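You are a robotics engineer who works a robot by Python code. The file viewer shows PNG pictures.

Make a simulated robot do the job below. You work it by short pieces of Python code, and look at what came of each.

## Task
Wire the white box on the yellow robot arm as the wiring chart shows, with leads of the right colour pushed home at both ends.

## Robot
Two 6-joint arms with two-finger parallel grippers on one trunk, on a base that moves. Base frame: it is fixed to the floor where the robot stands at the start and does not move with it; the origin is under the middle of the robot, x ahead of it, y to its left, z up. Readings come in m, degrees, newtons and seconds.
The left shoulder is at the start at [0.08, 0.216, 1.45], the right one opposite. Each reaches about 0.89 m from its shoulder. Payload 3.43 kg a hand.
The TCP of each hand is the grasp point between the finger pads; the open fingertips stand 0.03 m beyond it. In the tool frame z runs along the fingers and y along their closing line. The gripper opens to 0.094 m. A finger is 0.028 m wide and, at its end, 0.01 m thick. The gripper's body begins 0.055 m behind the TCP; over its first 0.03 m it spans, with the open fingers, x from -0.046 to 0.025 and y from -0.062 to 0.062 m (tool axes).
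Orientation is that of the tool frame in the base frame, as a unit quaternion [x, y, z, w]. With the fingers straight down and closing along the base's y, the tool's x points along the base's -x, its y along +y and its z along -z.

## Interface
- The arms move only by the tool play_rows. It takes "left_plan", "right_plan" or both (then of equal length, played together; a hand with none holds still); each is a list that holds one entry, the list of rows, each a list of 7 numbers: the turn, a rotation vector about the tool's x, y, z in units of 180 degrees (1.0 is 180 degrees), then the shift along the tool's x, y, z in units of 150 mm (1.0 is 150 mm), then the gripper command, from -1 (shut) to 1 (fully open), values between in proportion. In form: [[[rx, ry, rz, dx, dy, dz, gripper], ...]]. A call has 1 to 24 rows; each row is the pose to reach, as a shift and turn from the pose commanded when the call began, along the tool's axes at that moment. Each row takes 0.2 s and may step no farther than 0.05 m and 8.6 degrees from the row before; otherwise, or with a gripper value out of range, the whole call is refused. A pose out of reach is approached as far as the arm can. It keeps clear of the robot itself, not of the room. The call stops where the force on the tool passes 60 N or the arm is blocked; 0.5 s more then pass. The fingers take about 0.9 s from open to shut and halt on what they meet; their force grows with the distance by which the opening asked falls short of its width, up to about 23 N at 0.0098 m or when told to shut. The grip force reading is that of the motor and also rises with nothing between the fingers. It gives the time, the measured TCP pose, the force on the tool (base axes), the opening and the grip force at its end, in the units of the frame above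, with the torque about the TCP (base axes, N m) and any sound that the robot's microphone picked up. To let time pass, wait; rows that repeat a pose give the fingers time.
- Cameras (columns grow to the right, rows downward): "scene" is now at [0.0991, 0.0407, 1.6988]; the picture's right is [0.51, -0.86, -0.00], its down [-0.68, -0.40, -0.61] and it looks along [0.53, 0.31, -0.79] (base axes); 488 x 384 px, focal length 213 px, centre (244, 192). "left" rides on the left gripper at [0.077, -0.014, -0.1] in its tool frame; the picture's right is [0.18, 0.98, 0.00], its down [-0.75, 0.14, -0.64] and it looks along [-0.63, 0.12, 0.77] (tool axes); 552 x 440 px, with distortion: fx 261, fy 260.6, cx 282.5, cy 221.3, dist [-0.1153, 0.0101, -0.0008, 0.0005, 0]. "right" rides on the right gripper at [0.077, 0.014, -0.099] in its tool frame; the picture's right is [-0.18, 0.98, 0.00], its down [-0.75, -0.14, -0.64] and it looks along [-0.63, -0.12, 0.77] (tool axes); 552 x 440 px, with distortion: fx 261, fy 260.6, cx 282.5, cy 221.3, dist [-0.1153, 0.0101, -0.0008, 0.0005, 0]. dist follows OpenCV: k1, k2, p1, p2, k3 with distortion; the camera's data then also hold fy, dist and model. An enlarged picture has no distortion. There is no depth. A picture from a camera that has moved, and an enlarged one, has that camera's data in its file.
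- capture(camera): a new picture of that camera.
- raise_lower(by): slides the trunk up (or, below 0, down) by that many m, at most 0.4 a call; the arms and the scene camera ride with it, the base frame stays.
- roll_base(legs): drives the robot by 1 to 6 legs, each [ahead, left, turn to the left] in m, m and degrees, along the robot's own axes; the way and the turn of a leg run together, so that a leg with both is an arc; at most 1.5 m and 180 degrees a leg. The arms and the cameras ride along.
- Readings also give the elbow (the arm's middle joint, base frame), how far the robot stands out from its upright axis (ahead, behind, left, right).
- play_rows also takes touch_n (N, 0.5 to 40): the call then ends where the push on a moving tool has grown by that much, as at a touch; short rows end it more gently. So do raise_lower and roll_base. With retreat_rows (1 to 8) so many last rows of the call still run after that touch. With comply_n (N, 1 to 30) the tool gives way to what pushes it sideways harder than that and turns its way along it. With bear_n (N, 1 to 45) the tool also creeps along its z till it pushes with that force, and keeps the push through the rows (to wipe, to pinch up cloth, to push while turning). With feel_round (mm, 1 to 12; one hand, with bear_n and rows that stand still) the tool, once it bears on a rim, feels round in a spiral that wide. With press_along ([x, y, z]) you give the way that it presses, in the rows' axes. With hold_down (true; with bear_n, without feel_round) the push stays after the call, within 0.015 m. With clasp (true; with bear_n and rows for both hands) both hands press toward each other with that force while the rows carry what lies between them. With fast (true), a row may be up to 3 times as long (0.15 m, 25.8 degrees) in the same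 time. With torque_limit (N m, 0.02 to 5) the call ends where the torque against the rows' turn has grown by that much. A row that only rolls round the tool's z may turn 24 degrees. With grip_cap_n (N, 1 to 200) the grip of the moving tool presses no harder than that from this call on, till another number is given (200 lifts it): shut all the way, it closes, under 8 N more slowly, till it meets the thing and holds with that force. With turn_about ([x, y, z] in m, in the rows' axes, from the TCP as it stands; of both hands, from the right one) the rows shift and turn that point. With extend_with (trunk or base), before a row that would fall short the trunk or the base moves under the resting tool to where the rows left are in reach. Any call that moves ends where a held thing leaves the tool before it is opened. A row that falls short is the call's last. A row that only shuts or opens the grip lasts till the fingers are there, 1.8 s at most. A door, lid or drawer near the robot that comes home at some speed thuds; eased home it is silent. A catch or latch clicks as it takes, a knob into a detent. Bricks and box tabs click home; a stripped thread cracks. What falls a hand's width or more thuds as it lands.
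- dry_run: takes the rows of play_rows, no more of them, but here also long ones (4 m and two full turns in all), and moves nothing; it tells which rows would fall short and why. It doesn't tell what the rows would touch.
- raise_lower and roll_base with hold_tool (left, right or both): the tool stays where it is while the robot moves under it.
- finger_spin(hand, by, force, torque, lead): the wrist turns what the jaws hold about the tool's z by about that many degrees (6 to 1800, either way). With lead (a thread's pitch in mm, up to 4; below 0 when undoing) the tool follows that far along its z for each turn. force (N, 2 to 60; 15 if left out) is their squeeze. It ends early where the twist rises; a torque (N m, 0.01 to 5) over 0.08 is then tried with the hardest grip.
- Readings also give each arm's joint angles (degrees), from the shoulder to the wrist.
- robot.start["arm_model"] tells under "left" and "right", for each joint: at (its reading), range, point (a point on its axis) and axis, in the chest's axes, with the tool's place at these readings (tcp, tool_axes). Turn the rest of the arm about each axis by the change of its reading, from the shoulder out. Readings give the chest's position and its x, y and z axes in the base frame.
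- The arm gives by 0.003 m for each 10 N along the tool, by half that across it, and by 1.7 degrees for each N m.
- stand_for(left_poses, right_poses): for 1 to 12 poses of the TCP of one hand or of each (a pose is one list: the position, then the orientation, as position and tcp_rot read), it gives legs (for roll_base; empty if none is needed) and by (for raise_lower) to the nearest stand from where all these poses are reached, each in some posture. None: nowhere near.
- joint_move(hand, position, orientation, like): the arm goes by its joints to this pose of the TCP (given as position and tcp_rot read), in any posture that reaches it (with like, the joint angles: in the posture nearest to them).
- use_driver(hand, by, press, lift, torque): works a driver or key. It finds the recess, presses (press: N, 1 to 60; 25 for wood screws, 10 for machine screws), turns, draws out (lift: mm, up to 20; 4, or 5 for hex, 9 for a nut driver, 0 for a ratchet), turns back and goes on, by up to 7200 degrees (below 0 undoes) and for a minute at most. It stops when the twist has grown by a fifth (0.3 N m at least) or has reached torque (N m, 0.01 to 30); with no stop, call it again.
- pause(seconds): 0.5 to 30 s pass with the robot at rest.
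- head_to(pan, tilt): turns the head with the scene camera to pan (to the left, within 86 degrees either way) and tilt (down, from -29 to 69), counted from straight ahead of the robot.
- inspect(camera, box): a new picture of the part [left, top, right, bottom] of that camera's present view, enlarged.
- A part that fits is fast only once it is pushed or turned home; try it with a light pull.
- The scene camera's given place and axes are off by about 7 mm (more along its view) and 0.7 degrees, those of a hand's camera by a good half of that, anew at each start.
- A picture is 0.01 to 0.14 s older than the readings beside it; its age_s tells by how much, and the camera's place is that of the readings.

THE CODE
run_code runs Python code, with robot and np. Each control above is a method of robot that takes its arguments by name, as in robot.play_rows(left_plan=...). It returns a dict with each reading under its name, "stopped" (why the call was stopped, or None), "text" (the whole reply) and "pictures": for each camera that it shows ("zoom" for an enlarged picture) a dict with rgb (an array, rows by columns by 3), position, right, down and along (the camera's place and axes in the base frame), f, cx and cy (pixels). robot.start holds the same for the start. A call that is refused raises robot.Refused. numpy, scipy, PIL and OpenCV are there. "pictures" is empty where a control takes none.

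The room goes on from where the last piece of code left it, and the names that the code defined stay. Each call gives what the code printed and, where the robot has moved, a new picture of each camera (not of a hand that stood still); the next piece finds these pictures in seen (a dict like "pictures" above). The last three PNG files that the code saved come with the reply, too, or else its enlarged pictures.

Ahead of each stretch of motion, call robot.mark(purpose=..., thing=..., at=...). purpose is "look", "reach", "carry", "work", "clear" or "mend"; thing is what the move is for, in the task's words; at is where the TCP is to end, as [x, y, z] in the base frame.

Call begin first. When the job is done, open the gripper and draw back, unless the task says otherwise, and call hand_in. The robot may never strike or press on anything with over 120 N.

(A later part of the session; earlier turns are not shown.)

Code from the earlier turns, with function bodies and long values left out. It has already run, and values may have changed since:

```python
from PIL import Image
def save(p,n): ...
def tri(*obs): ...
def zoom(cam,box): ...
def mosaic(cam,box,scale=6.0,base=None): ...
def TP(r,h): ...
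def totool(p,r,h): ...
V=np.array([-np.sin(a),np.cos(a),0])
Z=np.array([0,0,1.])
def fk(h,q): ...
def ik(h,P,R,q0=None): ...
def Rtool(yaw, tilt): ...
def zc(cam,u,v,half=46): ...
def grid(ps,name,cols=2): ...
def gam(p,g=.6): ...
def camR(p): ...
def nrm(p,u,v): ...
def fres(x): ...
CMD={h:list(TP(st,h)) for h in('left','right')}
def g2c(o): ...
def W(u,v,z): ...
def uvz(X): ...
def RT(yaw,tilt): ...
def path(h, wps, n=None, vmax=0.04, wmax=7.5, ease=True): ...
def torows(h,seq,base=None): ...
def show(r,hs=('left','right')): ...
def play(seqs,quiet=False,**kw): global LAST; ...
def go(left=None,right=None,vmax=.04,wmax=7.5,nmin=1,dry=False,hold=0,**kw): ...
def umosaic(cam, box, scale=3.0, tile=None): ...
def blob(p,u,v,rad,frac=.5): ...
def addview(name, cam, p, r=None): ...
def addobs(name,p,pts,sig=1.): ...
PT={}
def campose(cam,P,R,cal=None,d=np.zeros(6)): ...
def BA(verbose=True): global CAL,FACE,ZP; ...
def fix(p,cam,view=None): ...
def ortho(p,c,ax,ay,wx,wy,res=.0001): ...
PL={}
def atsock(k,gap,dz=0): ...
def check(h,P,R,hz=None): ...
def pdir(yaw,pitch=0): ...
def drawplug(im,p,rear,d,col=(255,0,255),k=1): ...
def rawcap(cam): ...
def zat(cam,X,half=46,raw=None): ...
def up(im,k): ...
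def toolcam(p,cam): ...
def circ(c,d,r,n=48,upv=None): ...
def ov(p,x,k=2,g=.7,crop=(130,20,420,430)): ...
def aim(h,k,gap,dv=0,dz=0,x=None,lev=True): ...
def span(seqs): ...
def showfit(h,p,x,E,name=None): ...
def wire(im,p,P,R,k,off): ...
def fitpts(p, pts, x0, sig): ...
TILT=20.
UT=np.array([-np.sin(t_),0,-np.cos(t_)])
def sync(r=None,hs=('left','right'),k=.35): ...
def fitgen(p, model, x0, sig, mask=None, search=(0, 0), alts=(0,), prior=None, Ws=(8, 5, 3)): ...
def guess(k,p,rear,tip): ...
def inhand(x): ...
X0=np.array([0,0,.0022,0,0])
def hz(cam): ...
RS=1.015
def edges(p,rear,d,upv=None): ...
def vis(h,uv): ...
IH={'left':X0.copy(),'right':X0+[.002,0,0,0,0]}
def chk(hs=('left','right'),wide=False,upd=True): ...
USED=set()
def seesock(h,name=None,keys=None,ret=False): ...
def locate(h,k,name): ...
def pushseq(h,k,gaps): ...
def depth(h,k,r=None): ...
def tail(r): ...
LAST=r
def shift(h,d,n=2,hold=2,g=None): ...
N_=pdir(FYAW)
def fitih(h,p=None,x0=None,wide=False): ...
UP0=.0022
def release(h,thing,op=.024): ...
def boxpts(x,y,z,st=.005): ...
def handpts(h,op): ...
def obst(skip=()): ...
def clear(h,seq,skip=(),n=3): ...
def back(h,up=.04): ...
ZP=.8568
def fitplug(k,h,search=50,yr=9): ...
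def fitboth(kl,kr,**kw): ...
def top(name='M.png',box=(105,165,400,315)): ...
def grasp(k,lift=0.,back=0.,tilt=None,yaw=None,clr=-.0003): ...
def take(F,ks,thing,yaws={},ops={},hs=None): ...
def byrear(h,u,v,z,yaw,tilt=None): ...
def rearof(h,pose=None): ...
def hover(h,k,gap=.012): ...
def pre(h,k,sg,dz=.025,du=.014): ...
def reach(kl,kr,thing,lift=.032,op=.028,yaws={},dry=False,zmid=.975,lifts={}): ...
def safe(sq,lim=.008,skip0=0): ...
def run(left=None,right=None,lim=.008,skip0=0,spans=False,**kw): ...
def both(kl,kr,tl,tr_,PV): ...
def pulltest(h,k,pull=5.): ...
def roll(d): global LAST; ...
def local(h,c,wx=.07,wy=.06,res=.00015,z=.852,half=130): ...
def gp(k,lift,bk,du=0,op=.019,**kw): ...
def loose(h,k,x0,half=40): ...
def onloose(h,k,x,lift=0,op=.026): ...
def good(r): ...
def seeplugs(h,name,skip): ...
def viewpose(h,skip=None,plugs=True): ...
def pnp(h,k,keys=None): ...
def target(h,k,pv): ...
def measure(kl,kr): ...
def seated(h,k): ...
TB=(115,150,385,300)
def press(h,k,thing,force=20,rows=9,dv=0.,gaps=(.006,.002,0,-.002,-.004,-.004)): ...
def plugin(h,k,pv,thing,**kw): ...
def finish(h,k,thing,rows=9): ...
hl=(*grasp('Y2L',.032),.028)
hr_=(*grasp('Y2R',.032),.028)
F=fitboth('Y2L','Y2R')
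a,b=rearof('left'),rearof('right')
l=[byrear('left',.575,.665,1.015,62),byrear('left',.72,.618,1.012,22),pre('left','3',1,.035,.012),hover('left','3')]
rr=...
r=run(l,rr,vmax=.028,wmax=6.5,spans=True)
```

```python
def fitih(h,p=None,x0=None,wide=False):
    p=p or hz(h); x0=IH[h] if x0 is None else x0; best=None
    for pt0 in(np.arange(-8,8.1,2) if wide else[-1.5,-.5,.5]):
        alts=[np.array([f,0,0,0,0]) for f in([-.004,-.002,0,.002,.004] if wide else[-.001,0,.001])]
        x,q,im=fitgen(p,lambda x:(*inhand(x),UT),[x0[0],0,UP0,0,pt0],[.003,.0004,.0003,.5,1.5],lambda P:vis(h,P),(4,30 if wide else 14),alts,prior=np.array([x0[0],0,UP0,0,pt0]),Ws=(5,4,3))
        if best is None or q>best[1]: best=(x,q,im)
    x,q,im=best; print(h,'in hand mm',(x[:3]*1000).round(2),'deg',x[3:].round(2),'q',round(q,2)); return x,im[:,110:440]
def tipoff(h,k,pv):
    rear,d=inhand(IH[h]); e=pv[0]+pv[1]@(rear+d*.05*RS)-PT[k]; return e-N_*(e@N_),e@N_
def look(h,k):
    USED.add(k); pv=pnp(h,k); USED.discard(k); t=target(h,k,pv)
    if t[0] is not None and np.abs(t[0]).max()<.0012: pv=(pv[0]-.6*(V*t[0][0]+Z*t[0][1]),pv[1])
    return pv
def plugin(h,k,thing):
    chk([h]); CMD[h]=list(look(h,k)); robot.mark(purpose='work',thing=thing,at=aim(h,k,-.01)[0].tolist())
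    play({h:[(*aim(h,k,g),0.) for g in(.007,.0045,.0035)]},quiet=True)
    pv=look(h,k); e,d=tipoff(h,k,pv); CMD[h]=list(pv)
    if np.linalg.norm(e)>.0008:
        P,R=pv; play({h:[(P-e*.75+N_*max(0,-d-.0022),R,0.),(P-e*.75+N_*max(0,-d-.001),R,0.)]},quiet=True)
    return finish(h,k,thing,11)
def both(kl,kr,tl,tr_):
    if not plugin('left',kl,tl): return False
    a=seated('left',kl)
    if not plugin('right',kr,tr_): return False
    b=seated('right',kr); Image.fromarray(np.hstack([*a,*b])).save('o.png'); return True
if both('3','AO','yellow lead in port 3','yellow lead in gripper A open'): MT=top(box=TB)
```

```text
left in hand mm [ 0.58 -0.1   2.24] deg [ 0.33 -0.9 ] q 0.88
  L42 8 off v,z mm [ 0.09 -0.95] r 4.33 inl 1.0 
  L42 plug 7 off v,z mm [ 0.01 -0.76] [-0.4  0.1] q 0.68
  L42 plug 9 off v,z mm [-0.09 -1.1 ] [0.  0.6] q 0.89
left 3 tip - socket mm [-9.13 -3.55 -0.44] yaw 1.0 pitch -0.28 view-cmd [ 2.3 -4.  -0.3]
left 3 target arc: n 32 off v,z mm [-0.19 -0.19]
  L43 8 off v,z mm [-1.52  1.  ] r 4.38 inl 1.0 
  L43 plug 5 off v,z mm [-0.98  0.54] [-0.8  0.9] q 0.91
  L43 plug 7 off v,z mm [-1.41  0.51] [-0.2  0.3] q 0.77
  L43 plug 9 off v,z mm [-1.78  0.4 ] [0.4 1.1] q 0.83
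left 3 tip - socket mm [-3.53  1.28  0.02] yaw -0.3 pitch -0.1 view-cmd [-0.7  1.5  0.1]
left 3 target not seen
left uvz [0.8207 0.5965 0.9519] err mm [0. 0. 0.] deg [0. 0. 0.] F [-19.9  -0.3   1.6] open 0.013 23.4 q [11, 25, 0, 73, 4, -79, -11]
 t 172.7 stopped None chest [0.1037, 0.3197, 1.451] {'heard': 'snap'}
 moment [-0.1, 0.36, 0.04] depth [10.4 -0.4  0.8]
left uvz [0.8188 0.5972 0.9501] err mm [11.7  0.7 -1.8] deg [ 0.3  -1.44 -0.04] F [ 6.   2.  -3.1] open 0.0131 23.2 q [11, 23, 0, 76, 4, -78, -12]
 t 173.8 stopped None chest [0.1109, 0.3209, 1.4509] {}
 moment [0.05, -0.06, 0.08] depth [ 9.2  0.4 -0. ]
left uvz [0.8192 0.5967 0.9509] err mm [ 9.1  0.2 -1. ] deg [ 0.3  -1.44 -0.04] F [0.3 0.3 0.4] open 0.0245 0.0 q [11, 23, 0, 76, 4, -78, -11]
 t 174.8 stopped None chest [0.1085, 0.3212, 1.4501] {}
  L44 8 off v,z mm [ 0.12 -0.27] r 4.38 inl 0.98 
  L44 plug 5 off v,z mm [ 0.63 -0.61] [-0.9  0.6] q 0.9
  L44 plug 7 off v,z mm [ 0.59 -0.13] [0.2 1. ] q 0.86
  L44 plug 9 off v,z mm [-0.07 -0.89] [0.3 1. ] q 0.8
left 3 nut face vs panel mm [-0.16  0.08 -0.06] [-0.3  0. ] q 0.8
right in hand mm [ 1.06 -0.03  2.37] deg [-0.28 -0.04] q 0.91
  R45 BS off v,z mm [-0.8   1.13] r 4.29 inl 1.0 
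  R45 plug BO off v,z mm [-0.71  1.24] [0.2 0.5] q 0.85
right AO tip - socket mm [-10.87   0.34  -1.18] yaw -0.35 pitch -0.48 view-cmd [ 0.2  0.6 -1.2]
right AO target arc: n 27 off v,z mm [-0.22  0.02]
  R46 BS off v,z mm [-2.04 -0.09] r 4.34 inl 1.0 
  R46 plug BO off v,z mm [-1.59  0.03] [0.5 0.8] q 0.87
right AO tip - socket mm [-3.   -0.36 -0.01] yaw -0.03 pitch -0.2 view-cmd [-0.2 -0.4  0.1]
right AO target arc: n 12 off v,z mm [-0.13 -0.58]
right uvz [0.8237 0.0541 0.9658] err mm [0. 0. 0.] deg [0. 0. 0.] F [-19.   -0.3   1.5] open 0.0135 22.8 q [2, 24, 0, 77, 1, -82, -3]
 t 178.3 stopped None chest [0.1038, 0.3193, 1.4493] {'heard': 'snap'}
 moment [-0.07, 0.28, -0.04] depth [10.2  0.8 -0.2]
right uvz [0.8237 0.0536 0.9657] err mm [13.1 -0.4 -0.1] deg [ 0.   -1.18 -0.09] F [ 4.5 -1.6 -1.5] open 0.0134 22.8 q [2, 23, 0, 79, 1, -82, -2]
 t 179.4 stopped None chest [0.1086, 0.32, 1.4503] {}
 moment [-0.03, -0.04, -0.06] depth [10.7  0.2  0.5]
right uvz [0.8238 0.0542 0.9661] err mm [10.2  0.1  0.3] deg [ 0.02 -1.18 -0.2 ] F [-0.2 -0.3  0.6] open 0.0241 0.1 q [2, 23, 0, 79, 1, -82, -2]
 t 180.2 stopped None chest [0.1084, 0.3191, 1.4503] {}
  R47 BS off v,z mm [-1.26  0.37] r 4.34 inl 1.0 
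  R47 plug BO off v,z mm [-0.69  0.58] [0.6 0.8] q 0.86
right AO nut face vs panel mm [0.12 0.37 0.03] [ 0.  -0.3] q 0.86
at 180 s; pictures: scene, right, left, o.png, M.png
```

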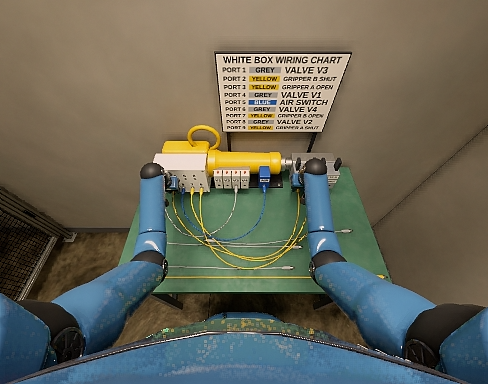

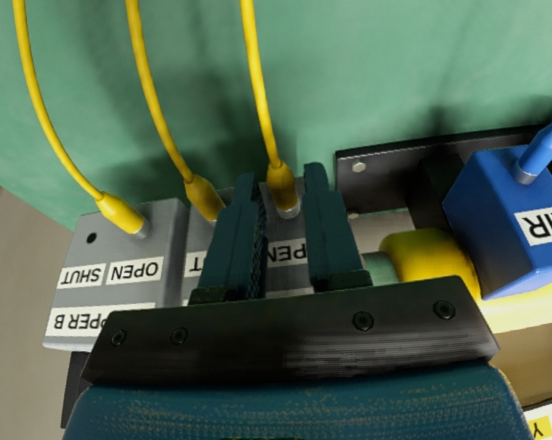

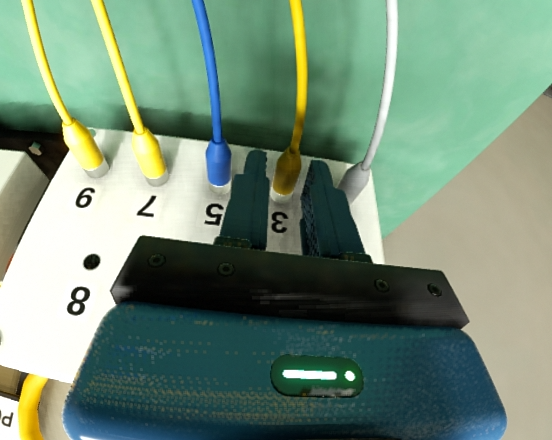

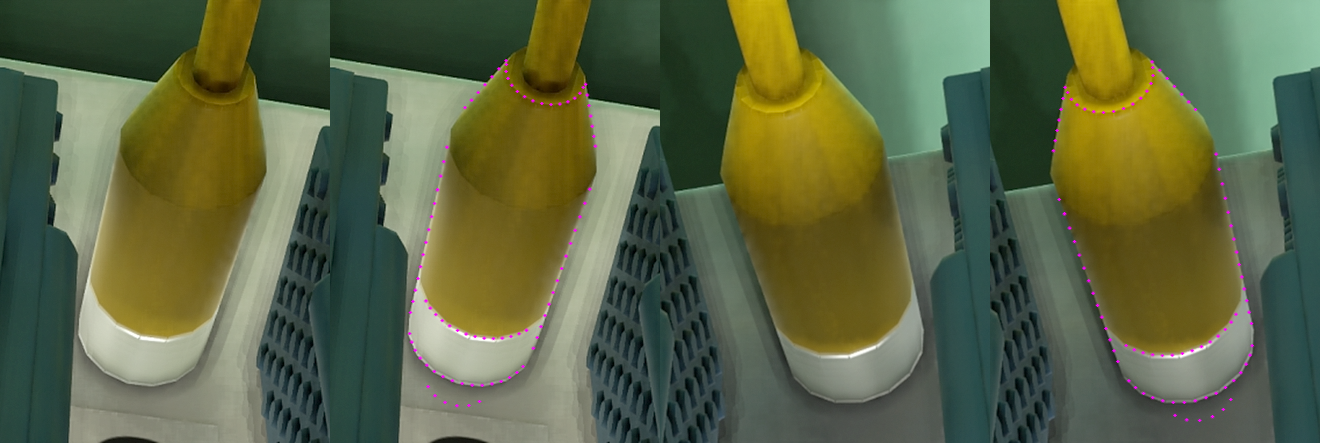

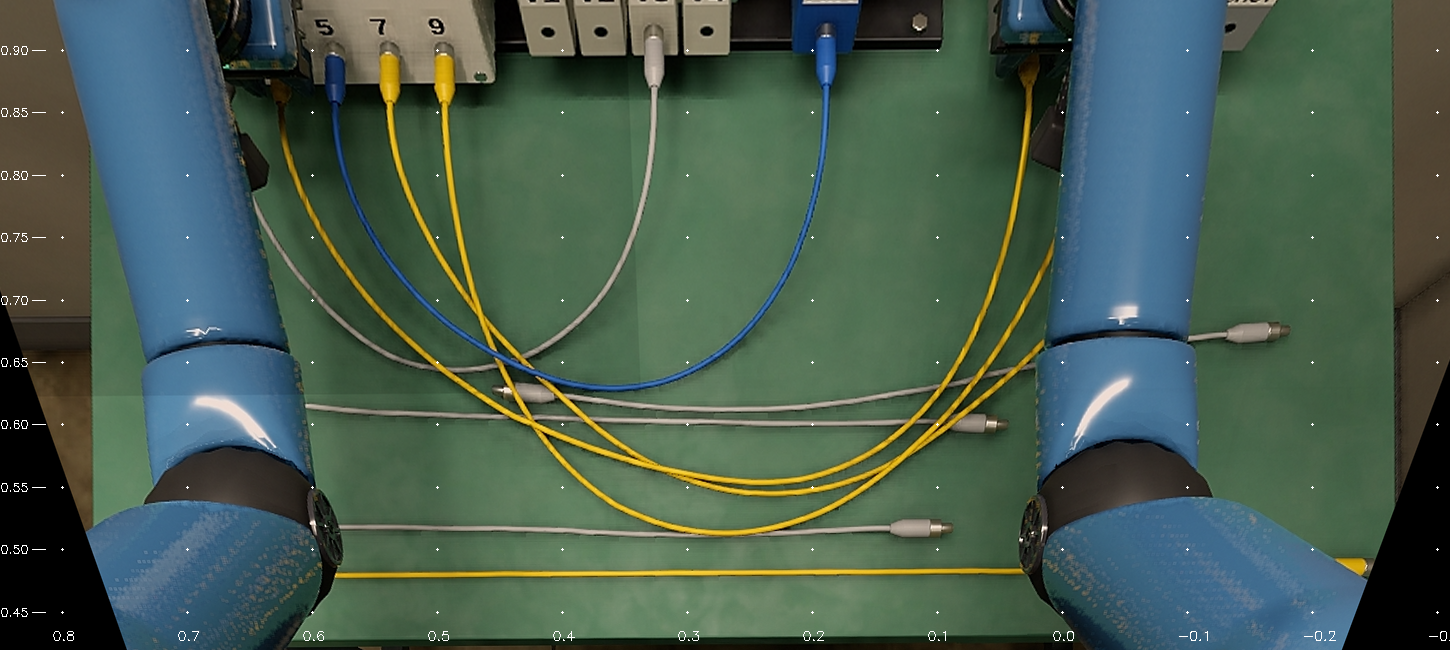

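```python
PL['G3L']=[.618,.637,87.]; PL['G3R']=[.599,.036,-91.]
hl=(*grasp('G3L',.032),.028); hr_=(*grasp('G3R',.045),.028)
l=[back('left',.05),(W(.715,.63,.99),RT(48,TILT),.028),hl]
rr=[back('right',.05),(W(.69,.03,1.0),RT(-50,TILT),.028),hr_]
robot.mark(purpose='reach',thing='grey lead for port 6 and valve V4',at=hl[0].tolist())
r=run(l,rr,skip0=2,vmax=.035,wmax=7.5); sync(); F=fitboth('G3L',None)
```

```text
16 rows; every row is in reach
left least clearance 38.1 ('finger', 'cable3', 6)
right least clearance 40.1 ('finger', 'cableAO', 4)
left uvz [0.6178 0.6513 0.916 ] err mm [-0.9  0.8  1.7] deg [-0.14 -0.09 -0.15] F [-0.   0.4 -1. ] open 0.0283 0.1 q [13, 1, 0, 99, -19, -94, 72]
right uvz [0.5994 0.0223 0.9278] err mm [ 0.7 -0.2  0.5] deg [-0.11 -0.27  0.31] F [ 0.6 -0.1 -0.1] open 0.0273 0.1 q [-4, -2, 0, 105, -21, -103, 90]
 t 184.4 stopped None chest [0.1082, 0.319, 1.4503] {}
G3L fit [0.6163 0.6347 0.8567] 87.8 -0.04 q 0.9 moved mm [-1.7 -2.3] cam-vs-cmd [ 1.4  0.6 -0. ]
at 184 s; pictures: scene, right, left, o.png
```

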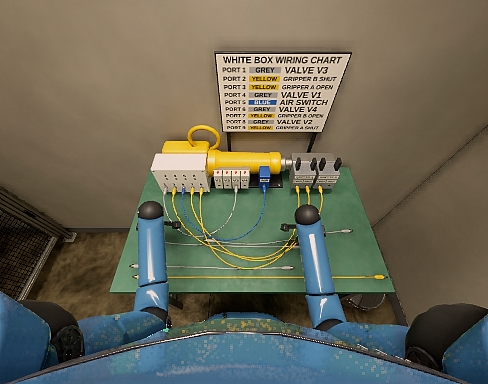

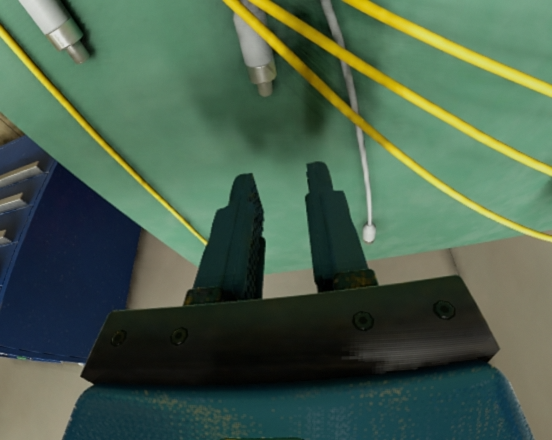

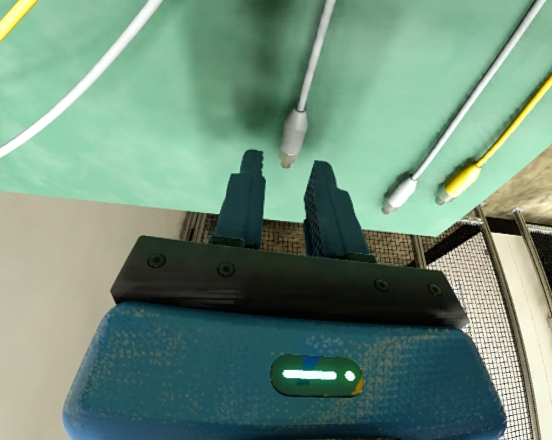

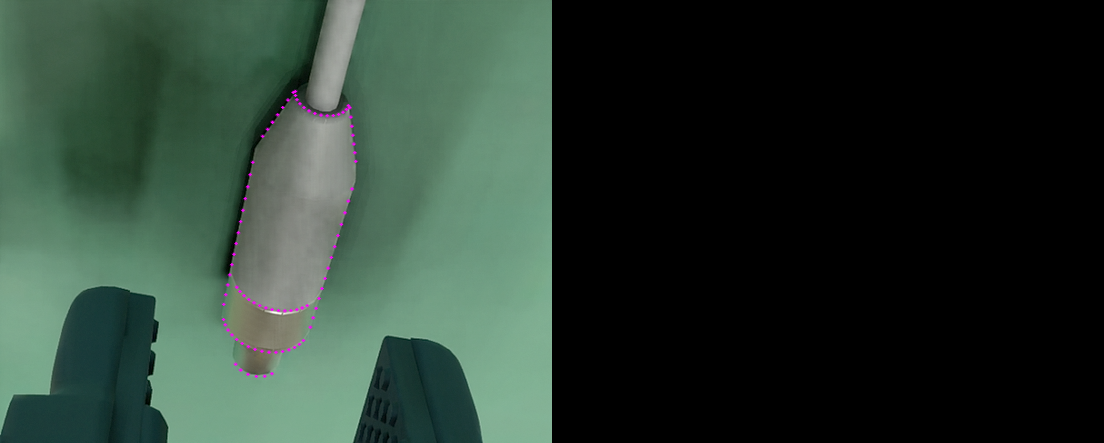

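```python
r=take(F,{'left':'G3L'},'grey lead for port 6 and valve V4'); a=rearof('left')
assert .0125<r['left_opening']<.0145
robot.mark(purpose='carry',thing='grey lead, slide its other plug clear of the loops',at=byrear('left',a[0]-.004,a[1]-.06,.861,88)[0].tolist())
r=run([byrear('left',a[0]-.001,a[1]-.012,.861,88),byrear('left',a[0]-.004,a[1]-.06,.861,88)],vmax=.012)
MT=top(box=TB)
```

```text
left clearance [(('body', 'cable1'), np.float64(101.8), 5)]
left uvz [0.6163 0.6486 0.8824] err mm [-0.6  0.4  0.1] deg [-0.03 -0.07  0.25] F [-0.4 -1.   1.3] open 0.0134 22.7 q [12, 1, 0, 94, -19, -89, 75]
 t 186.6 stopped None chest [0.1083, 0.3189, 1.4503] {}
left in hand mm [-0.26  0.02  2.11] deg [0.13 0.46] q 0.86
7 rows; every row is in reach
left least clearance 102.6 ('body', 'cable1', 1)
left uvz [0.6113 0.5897 0.8877] err mm [-1.5  1.5  0.5] deg [-0.04 -0.05 -0.07] F [-0.2 -0.4  0. ] open 0.0134 22.7 q [3, -1, 0, 97, -20, -94, 83]
 t 188.6 stopped None chest [0.1082, 0.319, 1.4503] {}
at 189 s; pictures: scene, left, o.png, M.png
```

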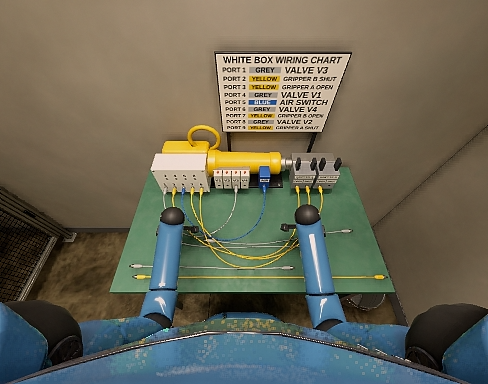

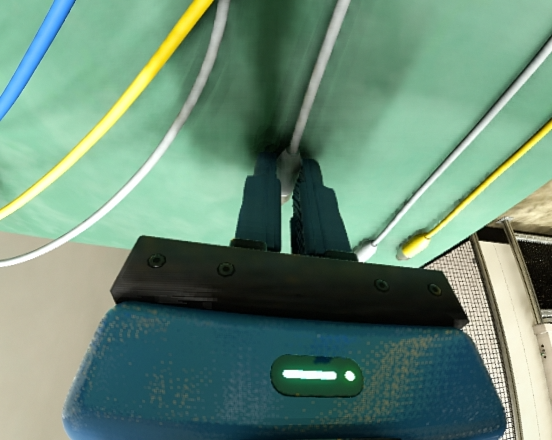

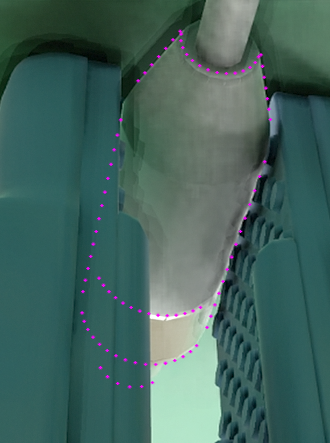

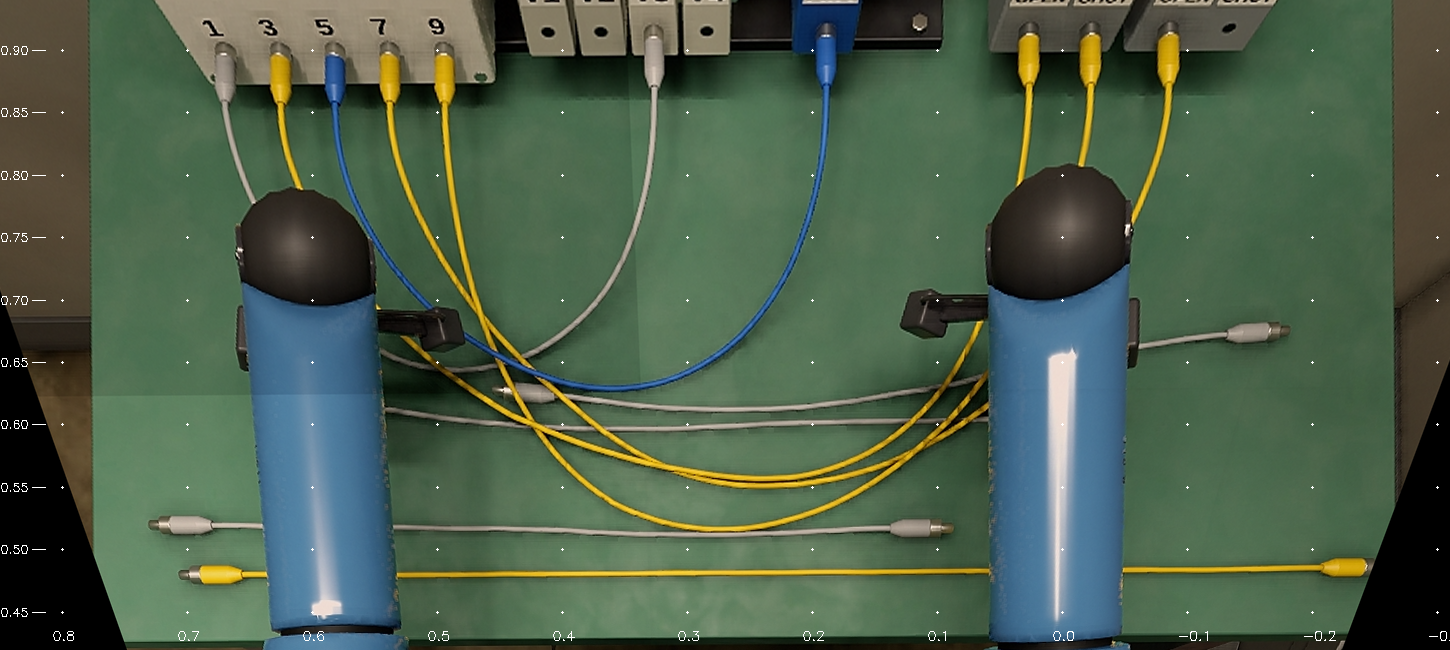

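```python
PL['G3R']=[.602,.035,-90.]
F=fitboth(None,'G3R',search=80); Image.fromarray(local('right',(.605,.025),.06,.045,z=ZP)).save('s.png')
```

```text
G3R fit [0.6021 0.0359 0.8577] -93.6 0.02 q 0.97 moved mm [0.1 0.9] cam-vs-cmd [ 0.1 -0.5  0.9]
at 189 s; pictures: o.png, s.png
```

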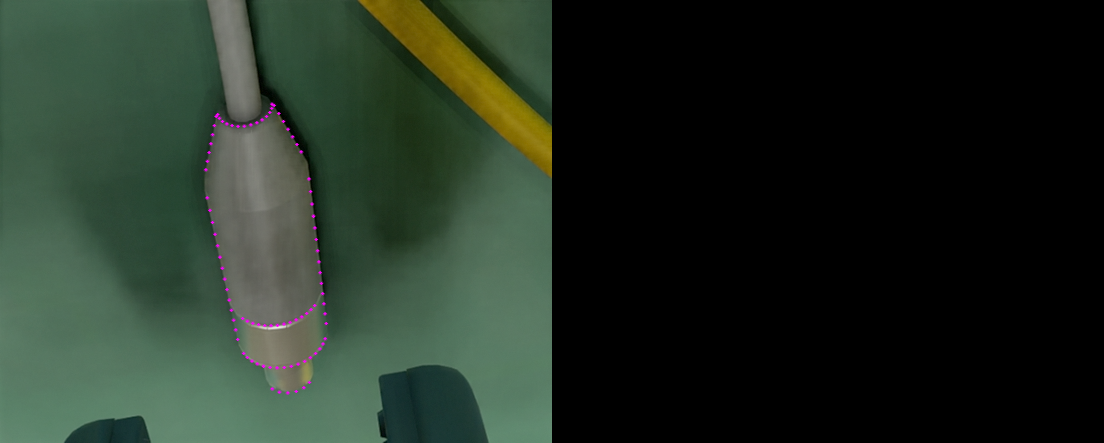

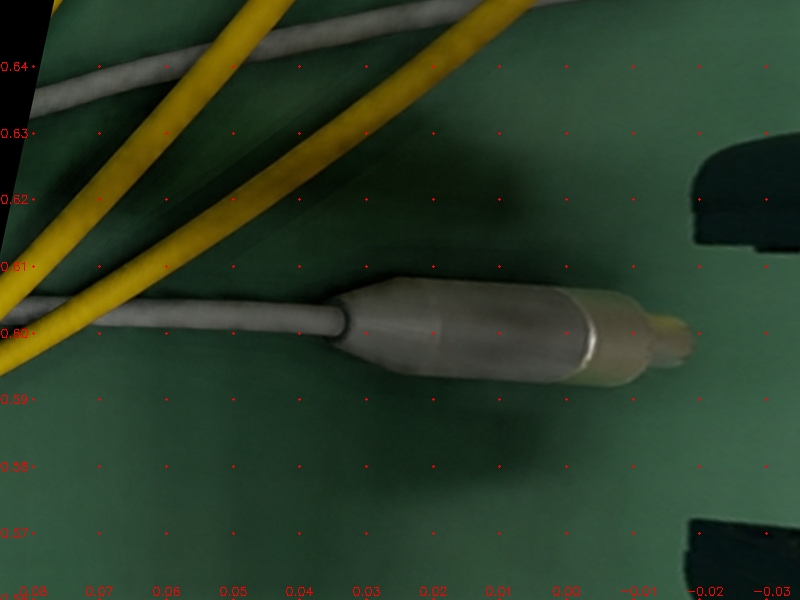

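```python
r=take(F,{'right':'G3R'},'grey lead for port 6 and valve V4')
a,b=rearof('left'),rearof('right'); print(a,b,np.linalg.norm(a-b))
if good(r):
    robot.mark(purpose='carry',thing='grey lead to port 6 and valve V4',at=aim('left','6',.012)[0].tolist())
    l=[byrear('left',a[0]-.018,a[1]-.003,.885,88),byrear('left',.55,a[1]-.005,.915,86),byrear('left',.488,a[1]-.006,.925,80)]
    rr=[byrear('right',b[0]-.014,b[1]+.002,.885,-91),byrear('right',.548,b[1]+.003,.915,-87),byrear('right',.488,b[1]+.004,.925,-80)]
    r=run(l,rr,vmax=.02,wmax=4,spans=True); MT=top(box=TB)
```

```text
right clearance [(('body', 'cableAO'), np.float64(117.5), 6)]
right uvz [0.6028 0.0228 0.8831] err mm [1.6 0.5 0.8] deg [-0.18  0.08  0.13] F [ 1.7 -0.6  3.3] open 0.0135 23.0 q [-4, -2, 0, 96, -20, -97, 95]
 t 191.4 stopped None chest [0.1082, 0.3192, 1.4503] {}
right in hand mm [-0.85 -0.11  2.31] deg [-0.68 -0.94] q 0.88
[0.6123 0.5744 0.861 ] [0.6022 0.0367 0.8568] 0.5378239788052147
9 rows; every row is in reach
[0.536 0.533 0.531 0.53  0.53  0.529 0.528 0.528 0.528]
left least clearance 112.7 ('body', 'cable5', 1)
right least clearance 121.0 ('body', 'cableAO', 1)
left uvz [0.4899 0.5828 0.9517] err mm [-0.5  0.8  0.5] deg [-0.    0.16 -0.28] F [-0.1  0.1 -0.1] open 0.0134 22.7 q [3, -21, 0, 126, -20, -100, 72]
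right uvz [0.4907 0.0252 0.9511] err mm [ 0.3 -1.3  0.5] deg [0.11 0.12 0.16] F [-0.  -0.2 -0.3] open 0.0135 22.9 q [-6, -21, 0, 126, -20, -103, 82]
 t 193.8 stopped None chest [0.1084, 0.319, 1.4503] {}
at 194 s; pictures: scene, right, left, o.png, M.png
```

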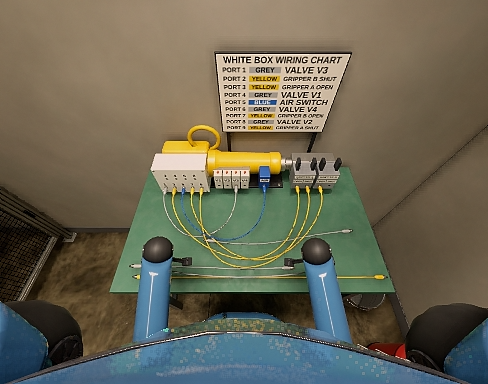

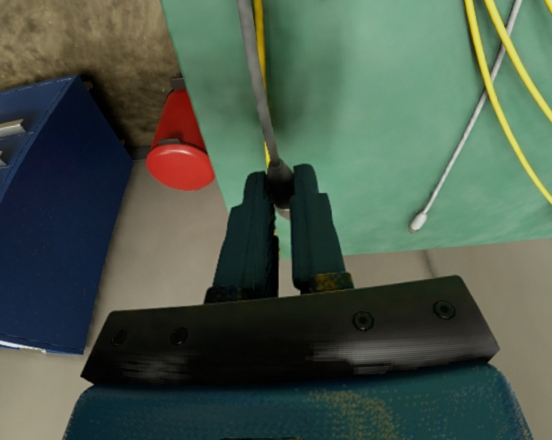

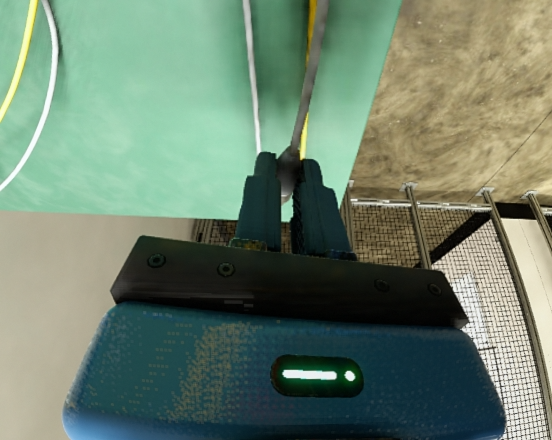

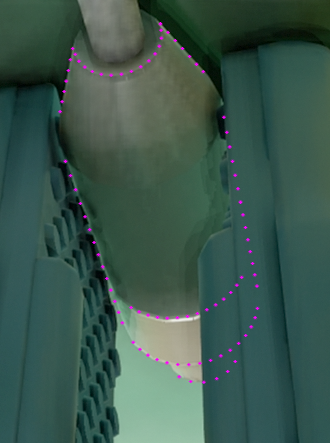

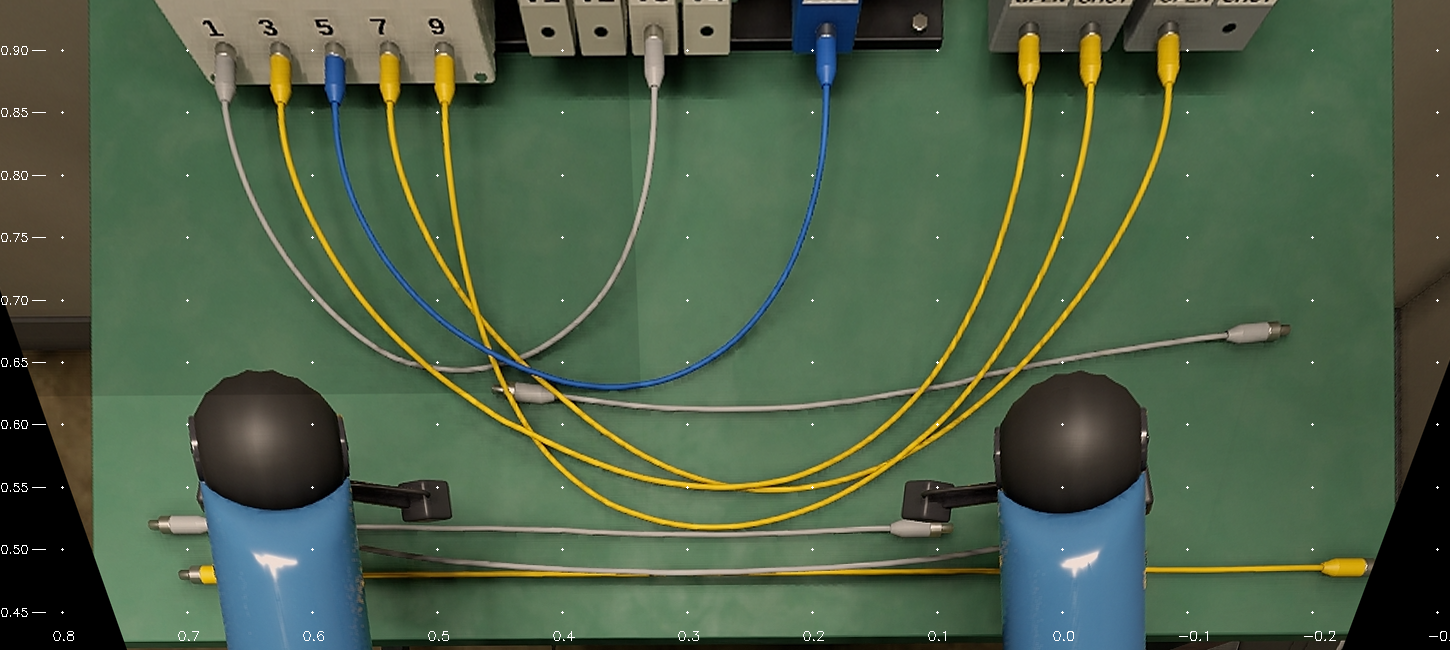

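```python
ims=chk()
l=[byrear('left',.56,.575,.995,58),byrear('left',.705,.555,1.025,22),pre('left','6',1,.02,.016),hover('left','6')]
rr=[byrear('right',.56,.085,.995,-58),byrear('right',.705,.22,1.01,-22),pre('right','V4',-1,.035,.012),hover('right','V4')]
r=run(l,rr,vmax=.028,wmax=6.5,spans=True); PV=measure('6','V4')
```

```text
left in hand mm [-0.19 -0.05  2.26] deg [ 0.02 -0.66] q 0.86
right in hand mm [-0.52 -0.07  2.19] deg [-0.22 -0.79] q 0.87
19 rows; every row is in reach
[0.526 0.519 0.511 0.501 0.488 0.473 0.455 0.435 0.414 0.393 0.371 0.35  0.329 0.308 0.288 0.269 0.259 0.256 0.256]
left least clearance 24.5 ('finger', 'white', 19)
right least clearance 14.3 ('finger', 'plugV3', 19)
left uvz [0.7995 0.5348 1.0115] err mm [-0.2 -1.9  1.3] deg [-0.04  0.12 -0.15] F [ 0.4 -0.5  0.2] open 0.0135 22.7 q [4, 20, 0, 91, 2, -91, -4]
right uvz [0.8021 0.2855 0.9658] err mm [0.5 0.9 0.5] deg [-0.03 -0.1  -0.04] F [ 0.2 -0.7  0.5] open 0.0136 22.7 q [-24, 27, 0, 72, -8, -80, 24]
 t 198.1 stopped None chest [0.1082, 0.319, 1.4503] {}
left in hand mm [-0.11 -0.08  2.22] deg [ 0.43 -0.55] q 0.96
right in hand mm [-0.88 -0.04  2.28] deg [-0.13 -0.04] q 0.86
  L48 2 off v,z mm [-0.06  1.02] r 4.41 inl 1.0 
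  L48 8 off v,z mm [-0.58  1.08] r 4.41 inl 1.0 
  L48 V1 off v,z mm [-1.51  0.82] r 4.38 inl 0.96 
  L48 V2 off v,z mm [-1.76  0.82] r 4.39 inl 1.0 
left 6 tip - socket mm [-10.83  -1.01  -1.06] yaw 0.32 pitch -0.05 view-cmd [ 0.4 -1.1 -1. ]
left 6 target arc: n 15 off v,z mm [0.07 0.03]
  R49 V1 off v,z mm [-1.93  0.45] r 4.4 inl 0.96 
  R49 V2 off v,z mm [-2.07  0.47] r 4.41 inl 1.0 
  R49 plug AIR off v,z mm [-3.13  0.88] [-0.4  0.6] q 0.84
  R49 plug V3 off v,z mm [-2.41  0.78] [-0.2  1.9] q 0.84
right V4 tip - socket mm [-10.97  -0.22   0.32] yaw -0.1 pitch 0.88 view-cmd [ 0.6 -0.1 -0.2]
right V4 target arc: n 21 off v,z mm [-0.17  0.03]
at 198 s; pictures: scene, right, left, o.png
```

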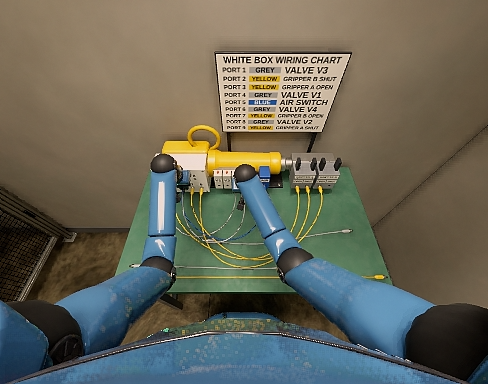

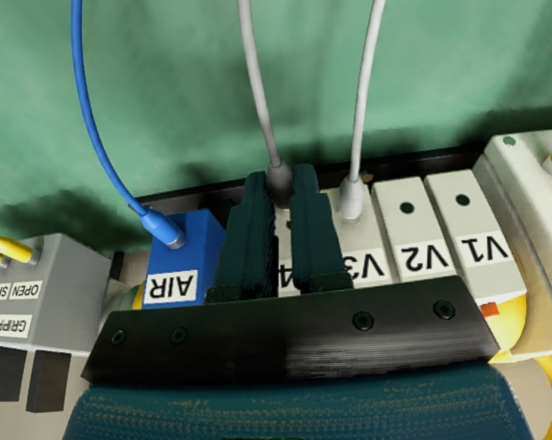

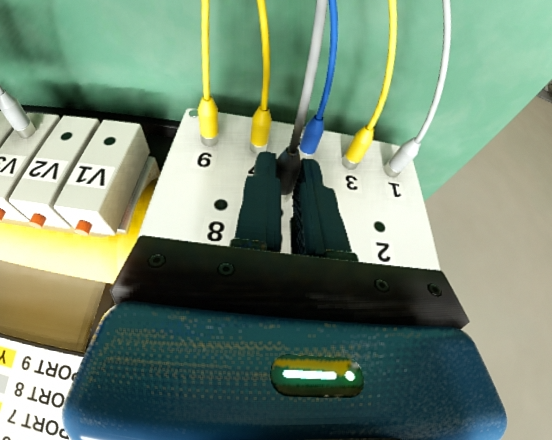

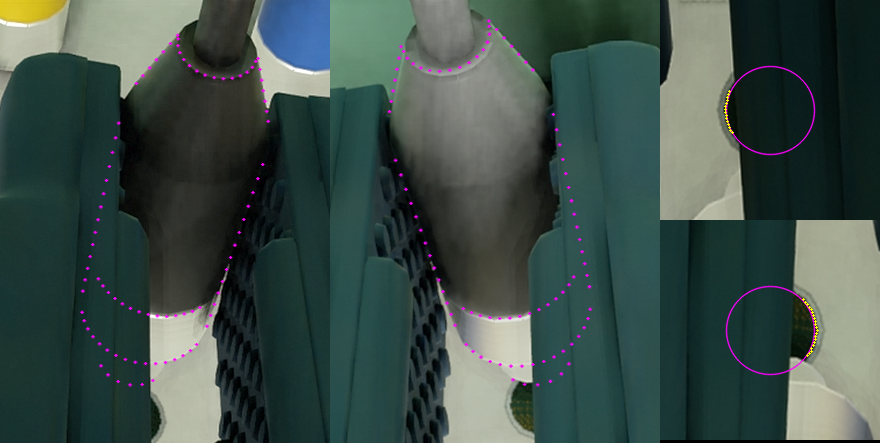

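```python
if both('6','V4','grey lead in port 6','grey lead in valve V4'): MT=top(box=TB)
```

```text
left in hand mm [-0.08 -0.11  2.21] deg [ 0.33 -0.46] q 0.96
  L50 2 off v,z mm [-0.06  1.01] r 4.41 inl 1.0 
  L50 8 off v,z mm [-0.59  1.08] r 4.42 inl 1.0 
  L50 V1 off v,z mm [-1.51  0.82] r 4.38 inl 0.96 
  L50 V2 off v,z mm [-1.76  0.82] r 4.39 inl 1.0 
left 6 tip - socket mm [-10.79  -1.09  -1.02] yaw 0.22 pitch 0.03 view-cmd [ 0.4 -1.1 -1. ]
left 6 target arc: n 15 off v,z mm [0.08 0.03]
  L51 2 off v,z mm [ 0.78 -0.66] r 4.42 inl 1.0 
  L51 8 off v,z mm [ 0.13 -0.42] r 4.41 inl 0.98 
  L51 V1 off v,z mm [-0.66 -0.55] r 4.39 inl 1.0 
  L51 V2 off v,z mm [-0.88 -0.51] r 4.38 inl 1.0 
left 6 tip - socket mm [-3.9   0.38 -0.71] yaw 0.26 pitch 0.0 view-cmd [-1.2  0.2 -0.7]
left 6 target not seen
left uvz [0.8221 0.537  1.0111] err mm [0. 0. 0.] deg [0. 0. 0.] F [-19.9  -0.6  -0.4] open 0.0134 23.5 q [4, 25, 0, 84, 1, -90, -4]
 t 201.9 stopped None chest [0.1035, 0.3192, 1.451] {'heard': 'snap'}
 moment [-0.07, 0.35, -0.03] depth [10.7  0.2  0.1]
left uvz [0.8221 0.5363 1.0121] err mm [13.5 -0.6  1. ] deg [ 0.18 -1.56 -0.04] F [ 6.3  0.6 -1. ] open 0.0134 23.5 q [4, 23, 0, 86, 2, -89, -4]
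 t 203.0 stopped None chest [0.1098, 0.3202, 1.4506] {}
 moment [0.04, -0.14, 0.02] depth [11.4 -0.4  2.1]
left uvz [0.8209 0.5375 1.0107] err mm [ 9.4  0.6 -0.4] deg [ 0.13 -0.96 -0.06] F [ 0.2 -0.  -0.1] open 0.0244 0.0 q [4, 24, 0, 86, 2, -89, -4]
 t 203.9 stopped None chest [0.1095, 0.3209, 1.4514] {}
  L52 2 off v,z mm [ 1.56 -0.74] r 4.44 inl 0.96 
  L52 8 off v,z mm [ 0.5  -0.41] r 4.45 inl 1.0 
  L52 V1 off v,z mm [-0.67 -0.77] r 4.41 inl 1.0 
  L52 V2 off v,z mm [-1.03 -0.73] r 4.4 inl 1.0 
left 6 nut face vs panel mm [ 1.41  0.18 -0.6 ] [-0.1 -0.6] q 0.83
right in hand mm [-0.59  0.03  2.25] deg [-0.52 -0.75] q 0.96
  R53 V1 off v,z mm [-2.12  0.55] r 4.4 inl 0.98 
  R53 V2 off v,z mm [-2.26  0.56] r 4.4 inl 1.0 
  R53 plug AIR off v,z mm [-3.08  0.9 ] [-0.4  0.5] q 0.84
  R53 plug V3 off v,z mm [-2.53  0.84] [-0.3  1.9] q 0.9
right V4 tip - socket mm [-10.8    0.09  -0.55] yaw -0.52 pitch 0.13 view-cmd [ 0.5  0.4 -0.7]
right V4 target arc: n 24 off v,z mm [-0.19 -0.01]
  R54 V1 off v,z mm [-1.09  0.72] r 4.37 inl 0.96 
  R54 V2 off v,z mm [-1.03  0.69] r 4.39 inl 1.0 
  R54 plug AIR off v,z mm [-1.18  0.9 ] [-0.7  0.1] q 0.88
  R54 plug V3 off v,z mm [-1.1   0.81] [0.1 1. ] q 0.84
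right V4 tip - socket mm [-1.95 -0.38 -1.07] yaw 0.03 pitch -0.4 view-cmd [ 1.  -0.3 -0.8]
right V4 target arc: n 12 off v,z mm [-0.1 -0.1]
right uvz [0.8249 0.2844 0.9666] err mm [0. 0. 0.] deg [0. 0. 0.] F [-19.8   0.6   1.3] open 0.0135 23.3 q [-23, 32, 0, 64, -7, -78, 22]
 t 208.1 stopped None chest [0.1039, 0.3184, 1.4501] {'heard': 'snap'}
 moment [-0.08, 0.38, -0.07] depth [11.3 -0.1  0.5]
right uvz [0.8233 0.284  0.9655] err mm [11.9 -0.3 -1.1] deg [ 0.19 -1.56 -0.04] F [ 6.1 -1.7 -0.2] open 0.0135 23.3 q [-24, 30, 0, 67, -8, -78, 23]
 t 209.3 stopped None chest [0.1094, 0.32, 1.448] {}
 moment [0.02, -0.12, -0.06] depth [10.4 -0.4  0.4]
right uvz [0.8224 0.2856 0.9663] err mm [ 8.1  1.3 -0.3] deg [ 0.11 -1.07  0.04] F [-0.5  0.1 -0.3] open 0.0245 0.1 q [-24, 30, 0, 67, -8, -78, 23]
 t 210.1 stopped None chest [0.1078, 0.3203, 1.4503] {}
  R55 V1 off v,z mm [-0.37 -0.15] r 4.4 inl 0.96 
  R55 V2 off v,z mm [-0.49 -0.19] r 4.4 inl 0.98 
  R55 plug AIR off v,z mm [-1.16  0.09] [-0.7  0.3] q 0.86
  R55 plug V3 off v,z mm [-0.73  0.02] [-0.1  1.7] q 0.75
right V4 nut face vs panel mm [-0.08 -0.02  0.04] [-0.  -0.1] q 0.85
at 210 s; pictures: scene, right, left, o.png, M.png
```

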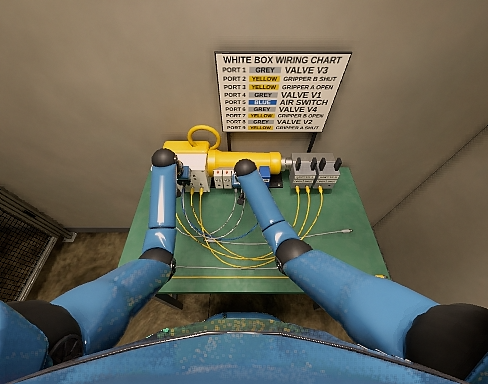

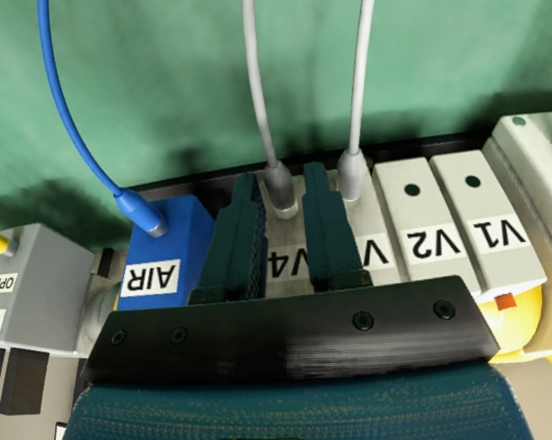

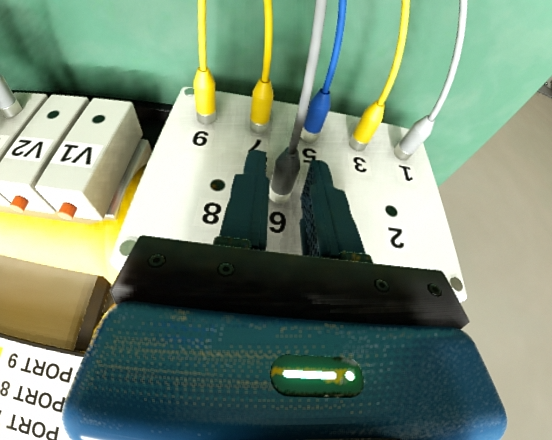

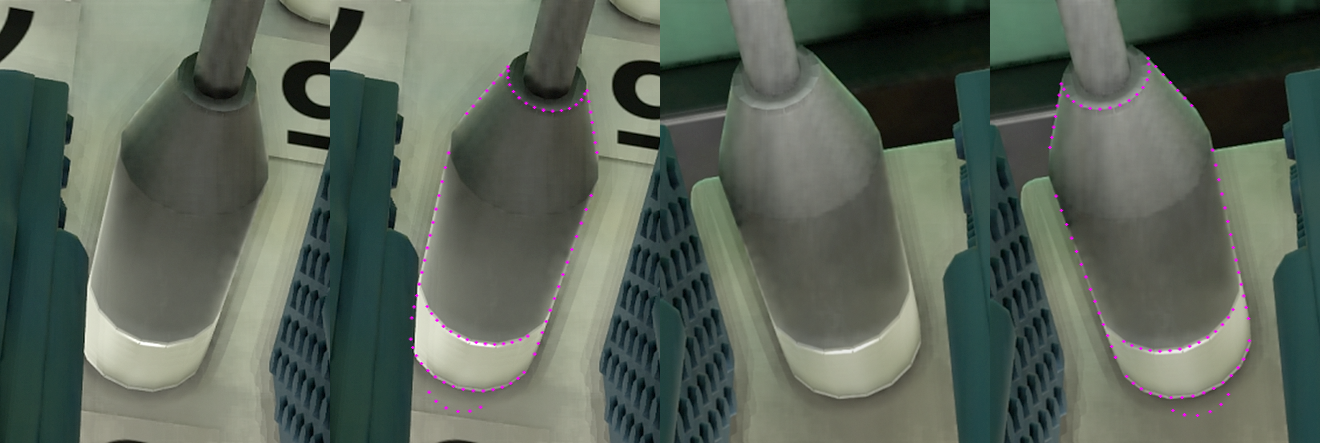

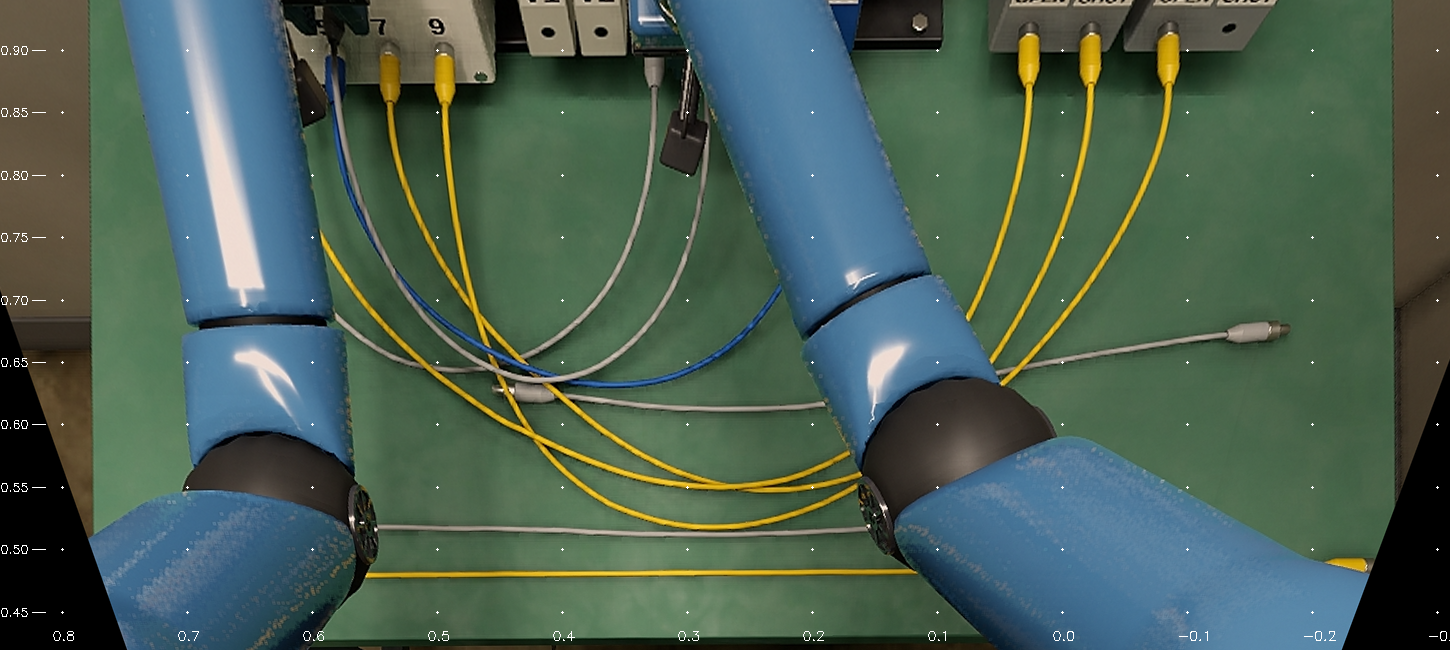

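```python
CH=np.array(LAST['chest position']); CR=np.array(LAST['chest axes']).T
for h in IH: IH[h]=X0.copy()
for u,v,y in[(.53,.085,72),(.55,.05,76),(.57,.02,80),(.50,.13,66)]:
    PL['T']=[u,v,y]; print((u,v,y),check('left',*grasp('T')),check('left',*grasp('T',.035)))
    hu,hv=u-.53*np.cos(np.radians(y)),v-.53*np.sin(np.radians(y)); print('    right',round(hu,3),round(hv,3),check('right',*byrear('right',hu,hv,.95,y-180)[:2]))
s_=rawcap('scene'); save(zoom('scene',[330,230,488,384]),'s.png')
```

```text
(0.53, 0.085, 72) ([-62, 33, 0, 47, -14, -94, 134], 0.0) ([-62, 31, 0, 57, -15, -102, 133], 0.0)
    right 0.366 -0.419 ([74, 16, 0, 90, -11, -90, 32], 0.0)
(0.55, 0.05, 76) ([-61, 51, 0, 12, -14, -78, 142], 0.021) ([-61, 43, 0, 36, -13, -93, 138], 0.0)
    right 0.422 -0.464 ([70, 26, 0, 76, -11, -85, 33], 0.0)
(0.57, 0.02, 80) ([-61, 52, 0, 12, -13, -72, 144], 0.172) ([-61, 55, 0, 12, -13, -79, 144], 0.089)
    right 0.478 -0.502 ([66, 36, 0, 58, -11, -78, 35], 0.0)
(0.5, 0.13, 66) ([-63, 20, 0, 68, -16, -100, 128], 0.0) ([-63, 20, 0, 75, -16, -107, 126], 0.0)
    right 0.284 -0.354 ([83, 5, 0, 106, -10, -93, 29], 0.0)
at 210 s; pictures: s.png
```

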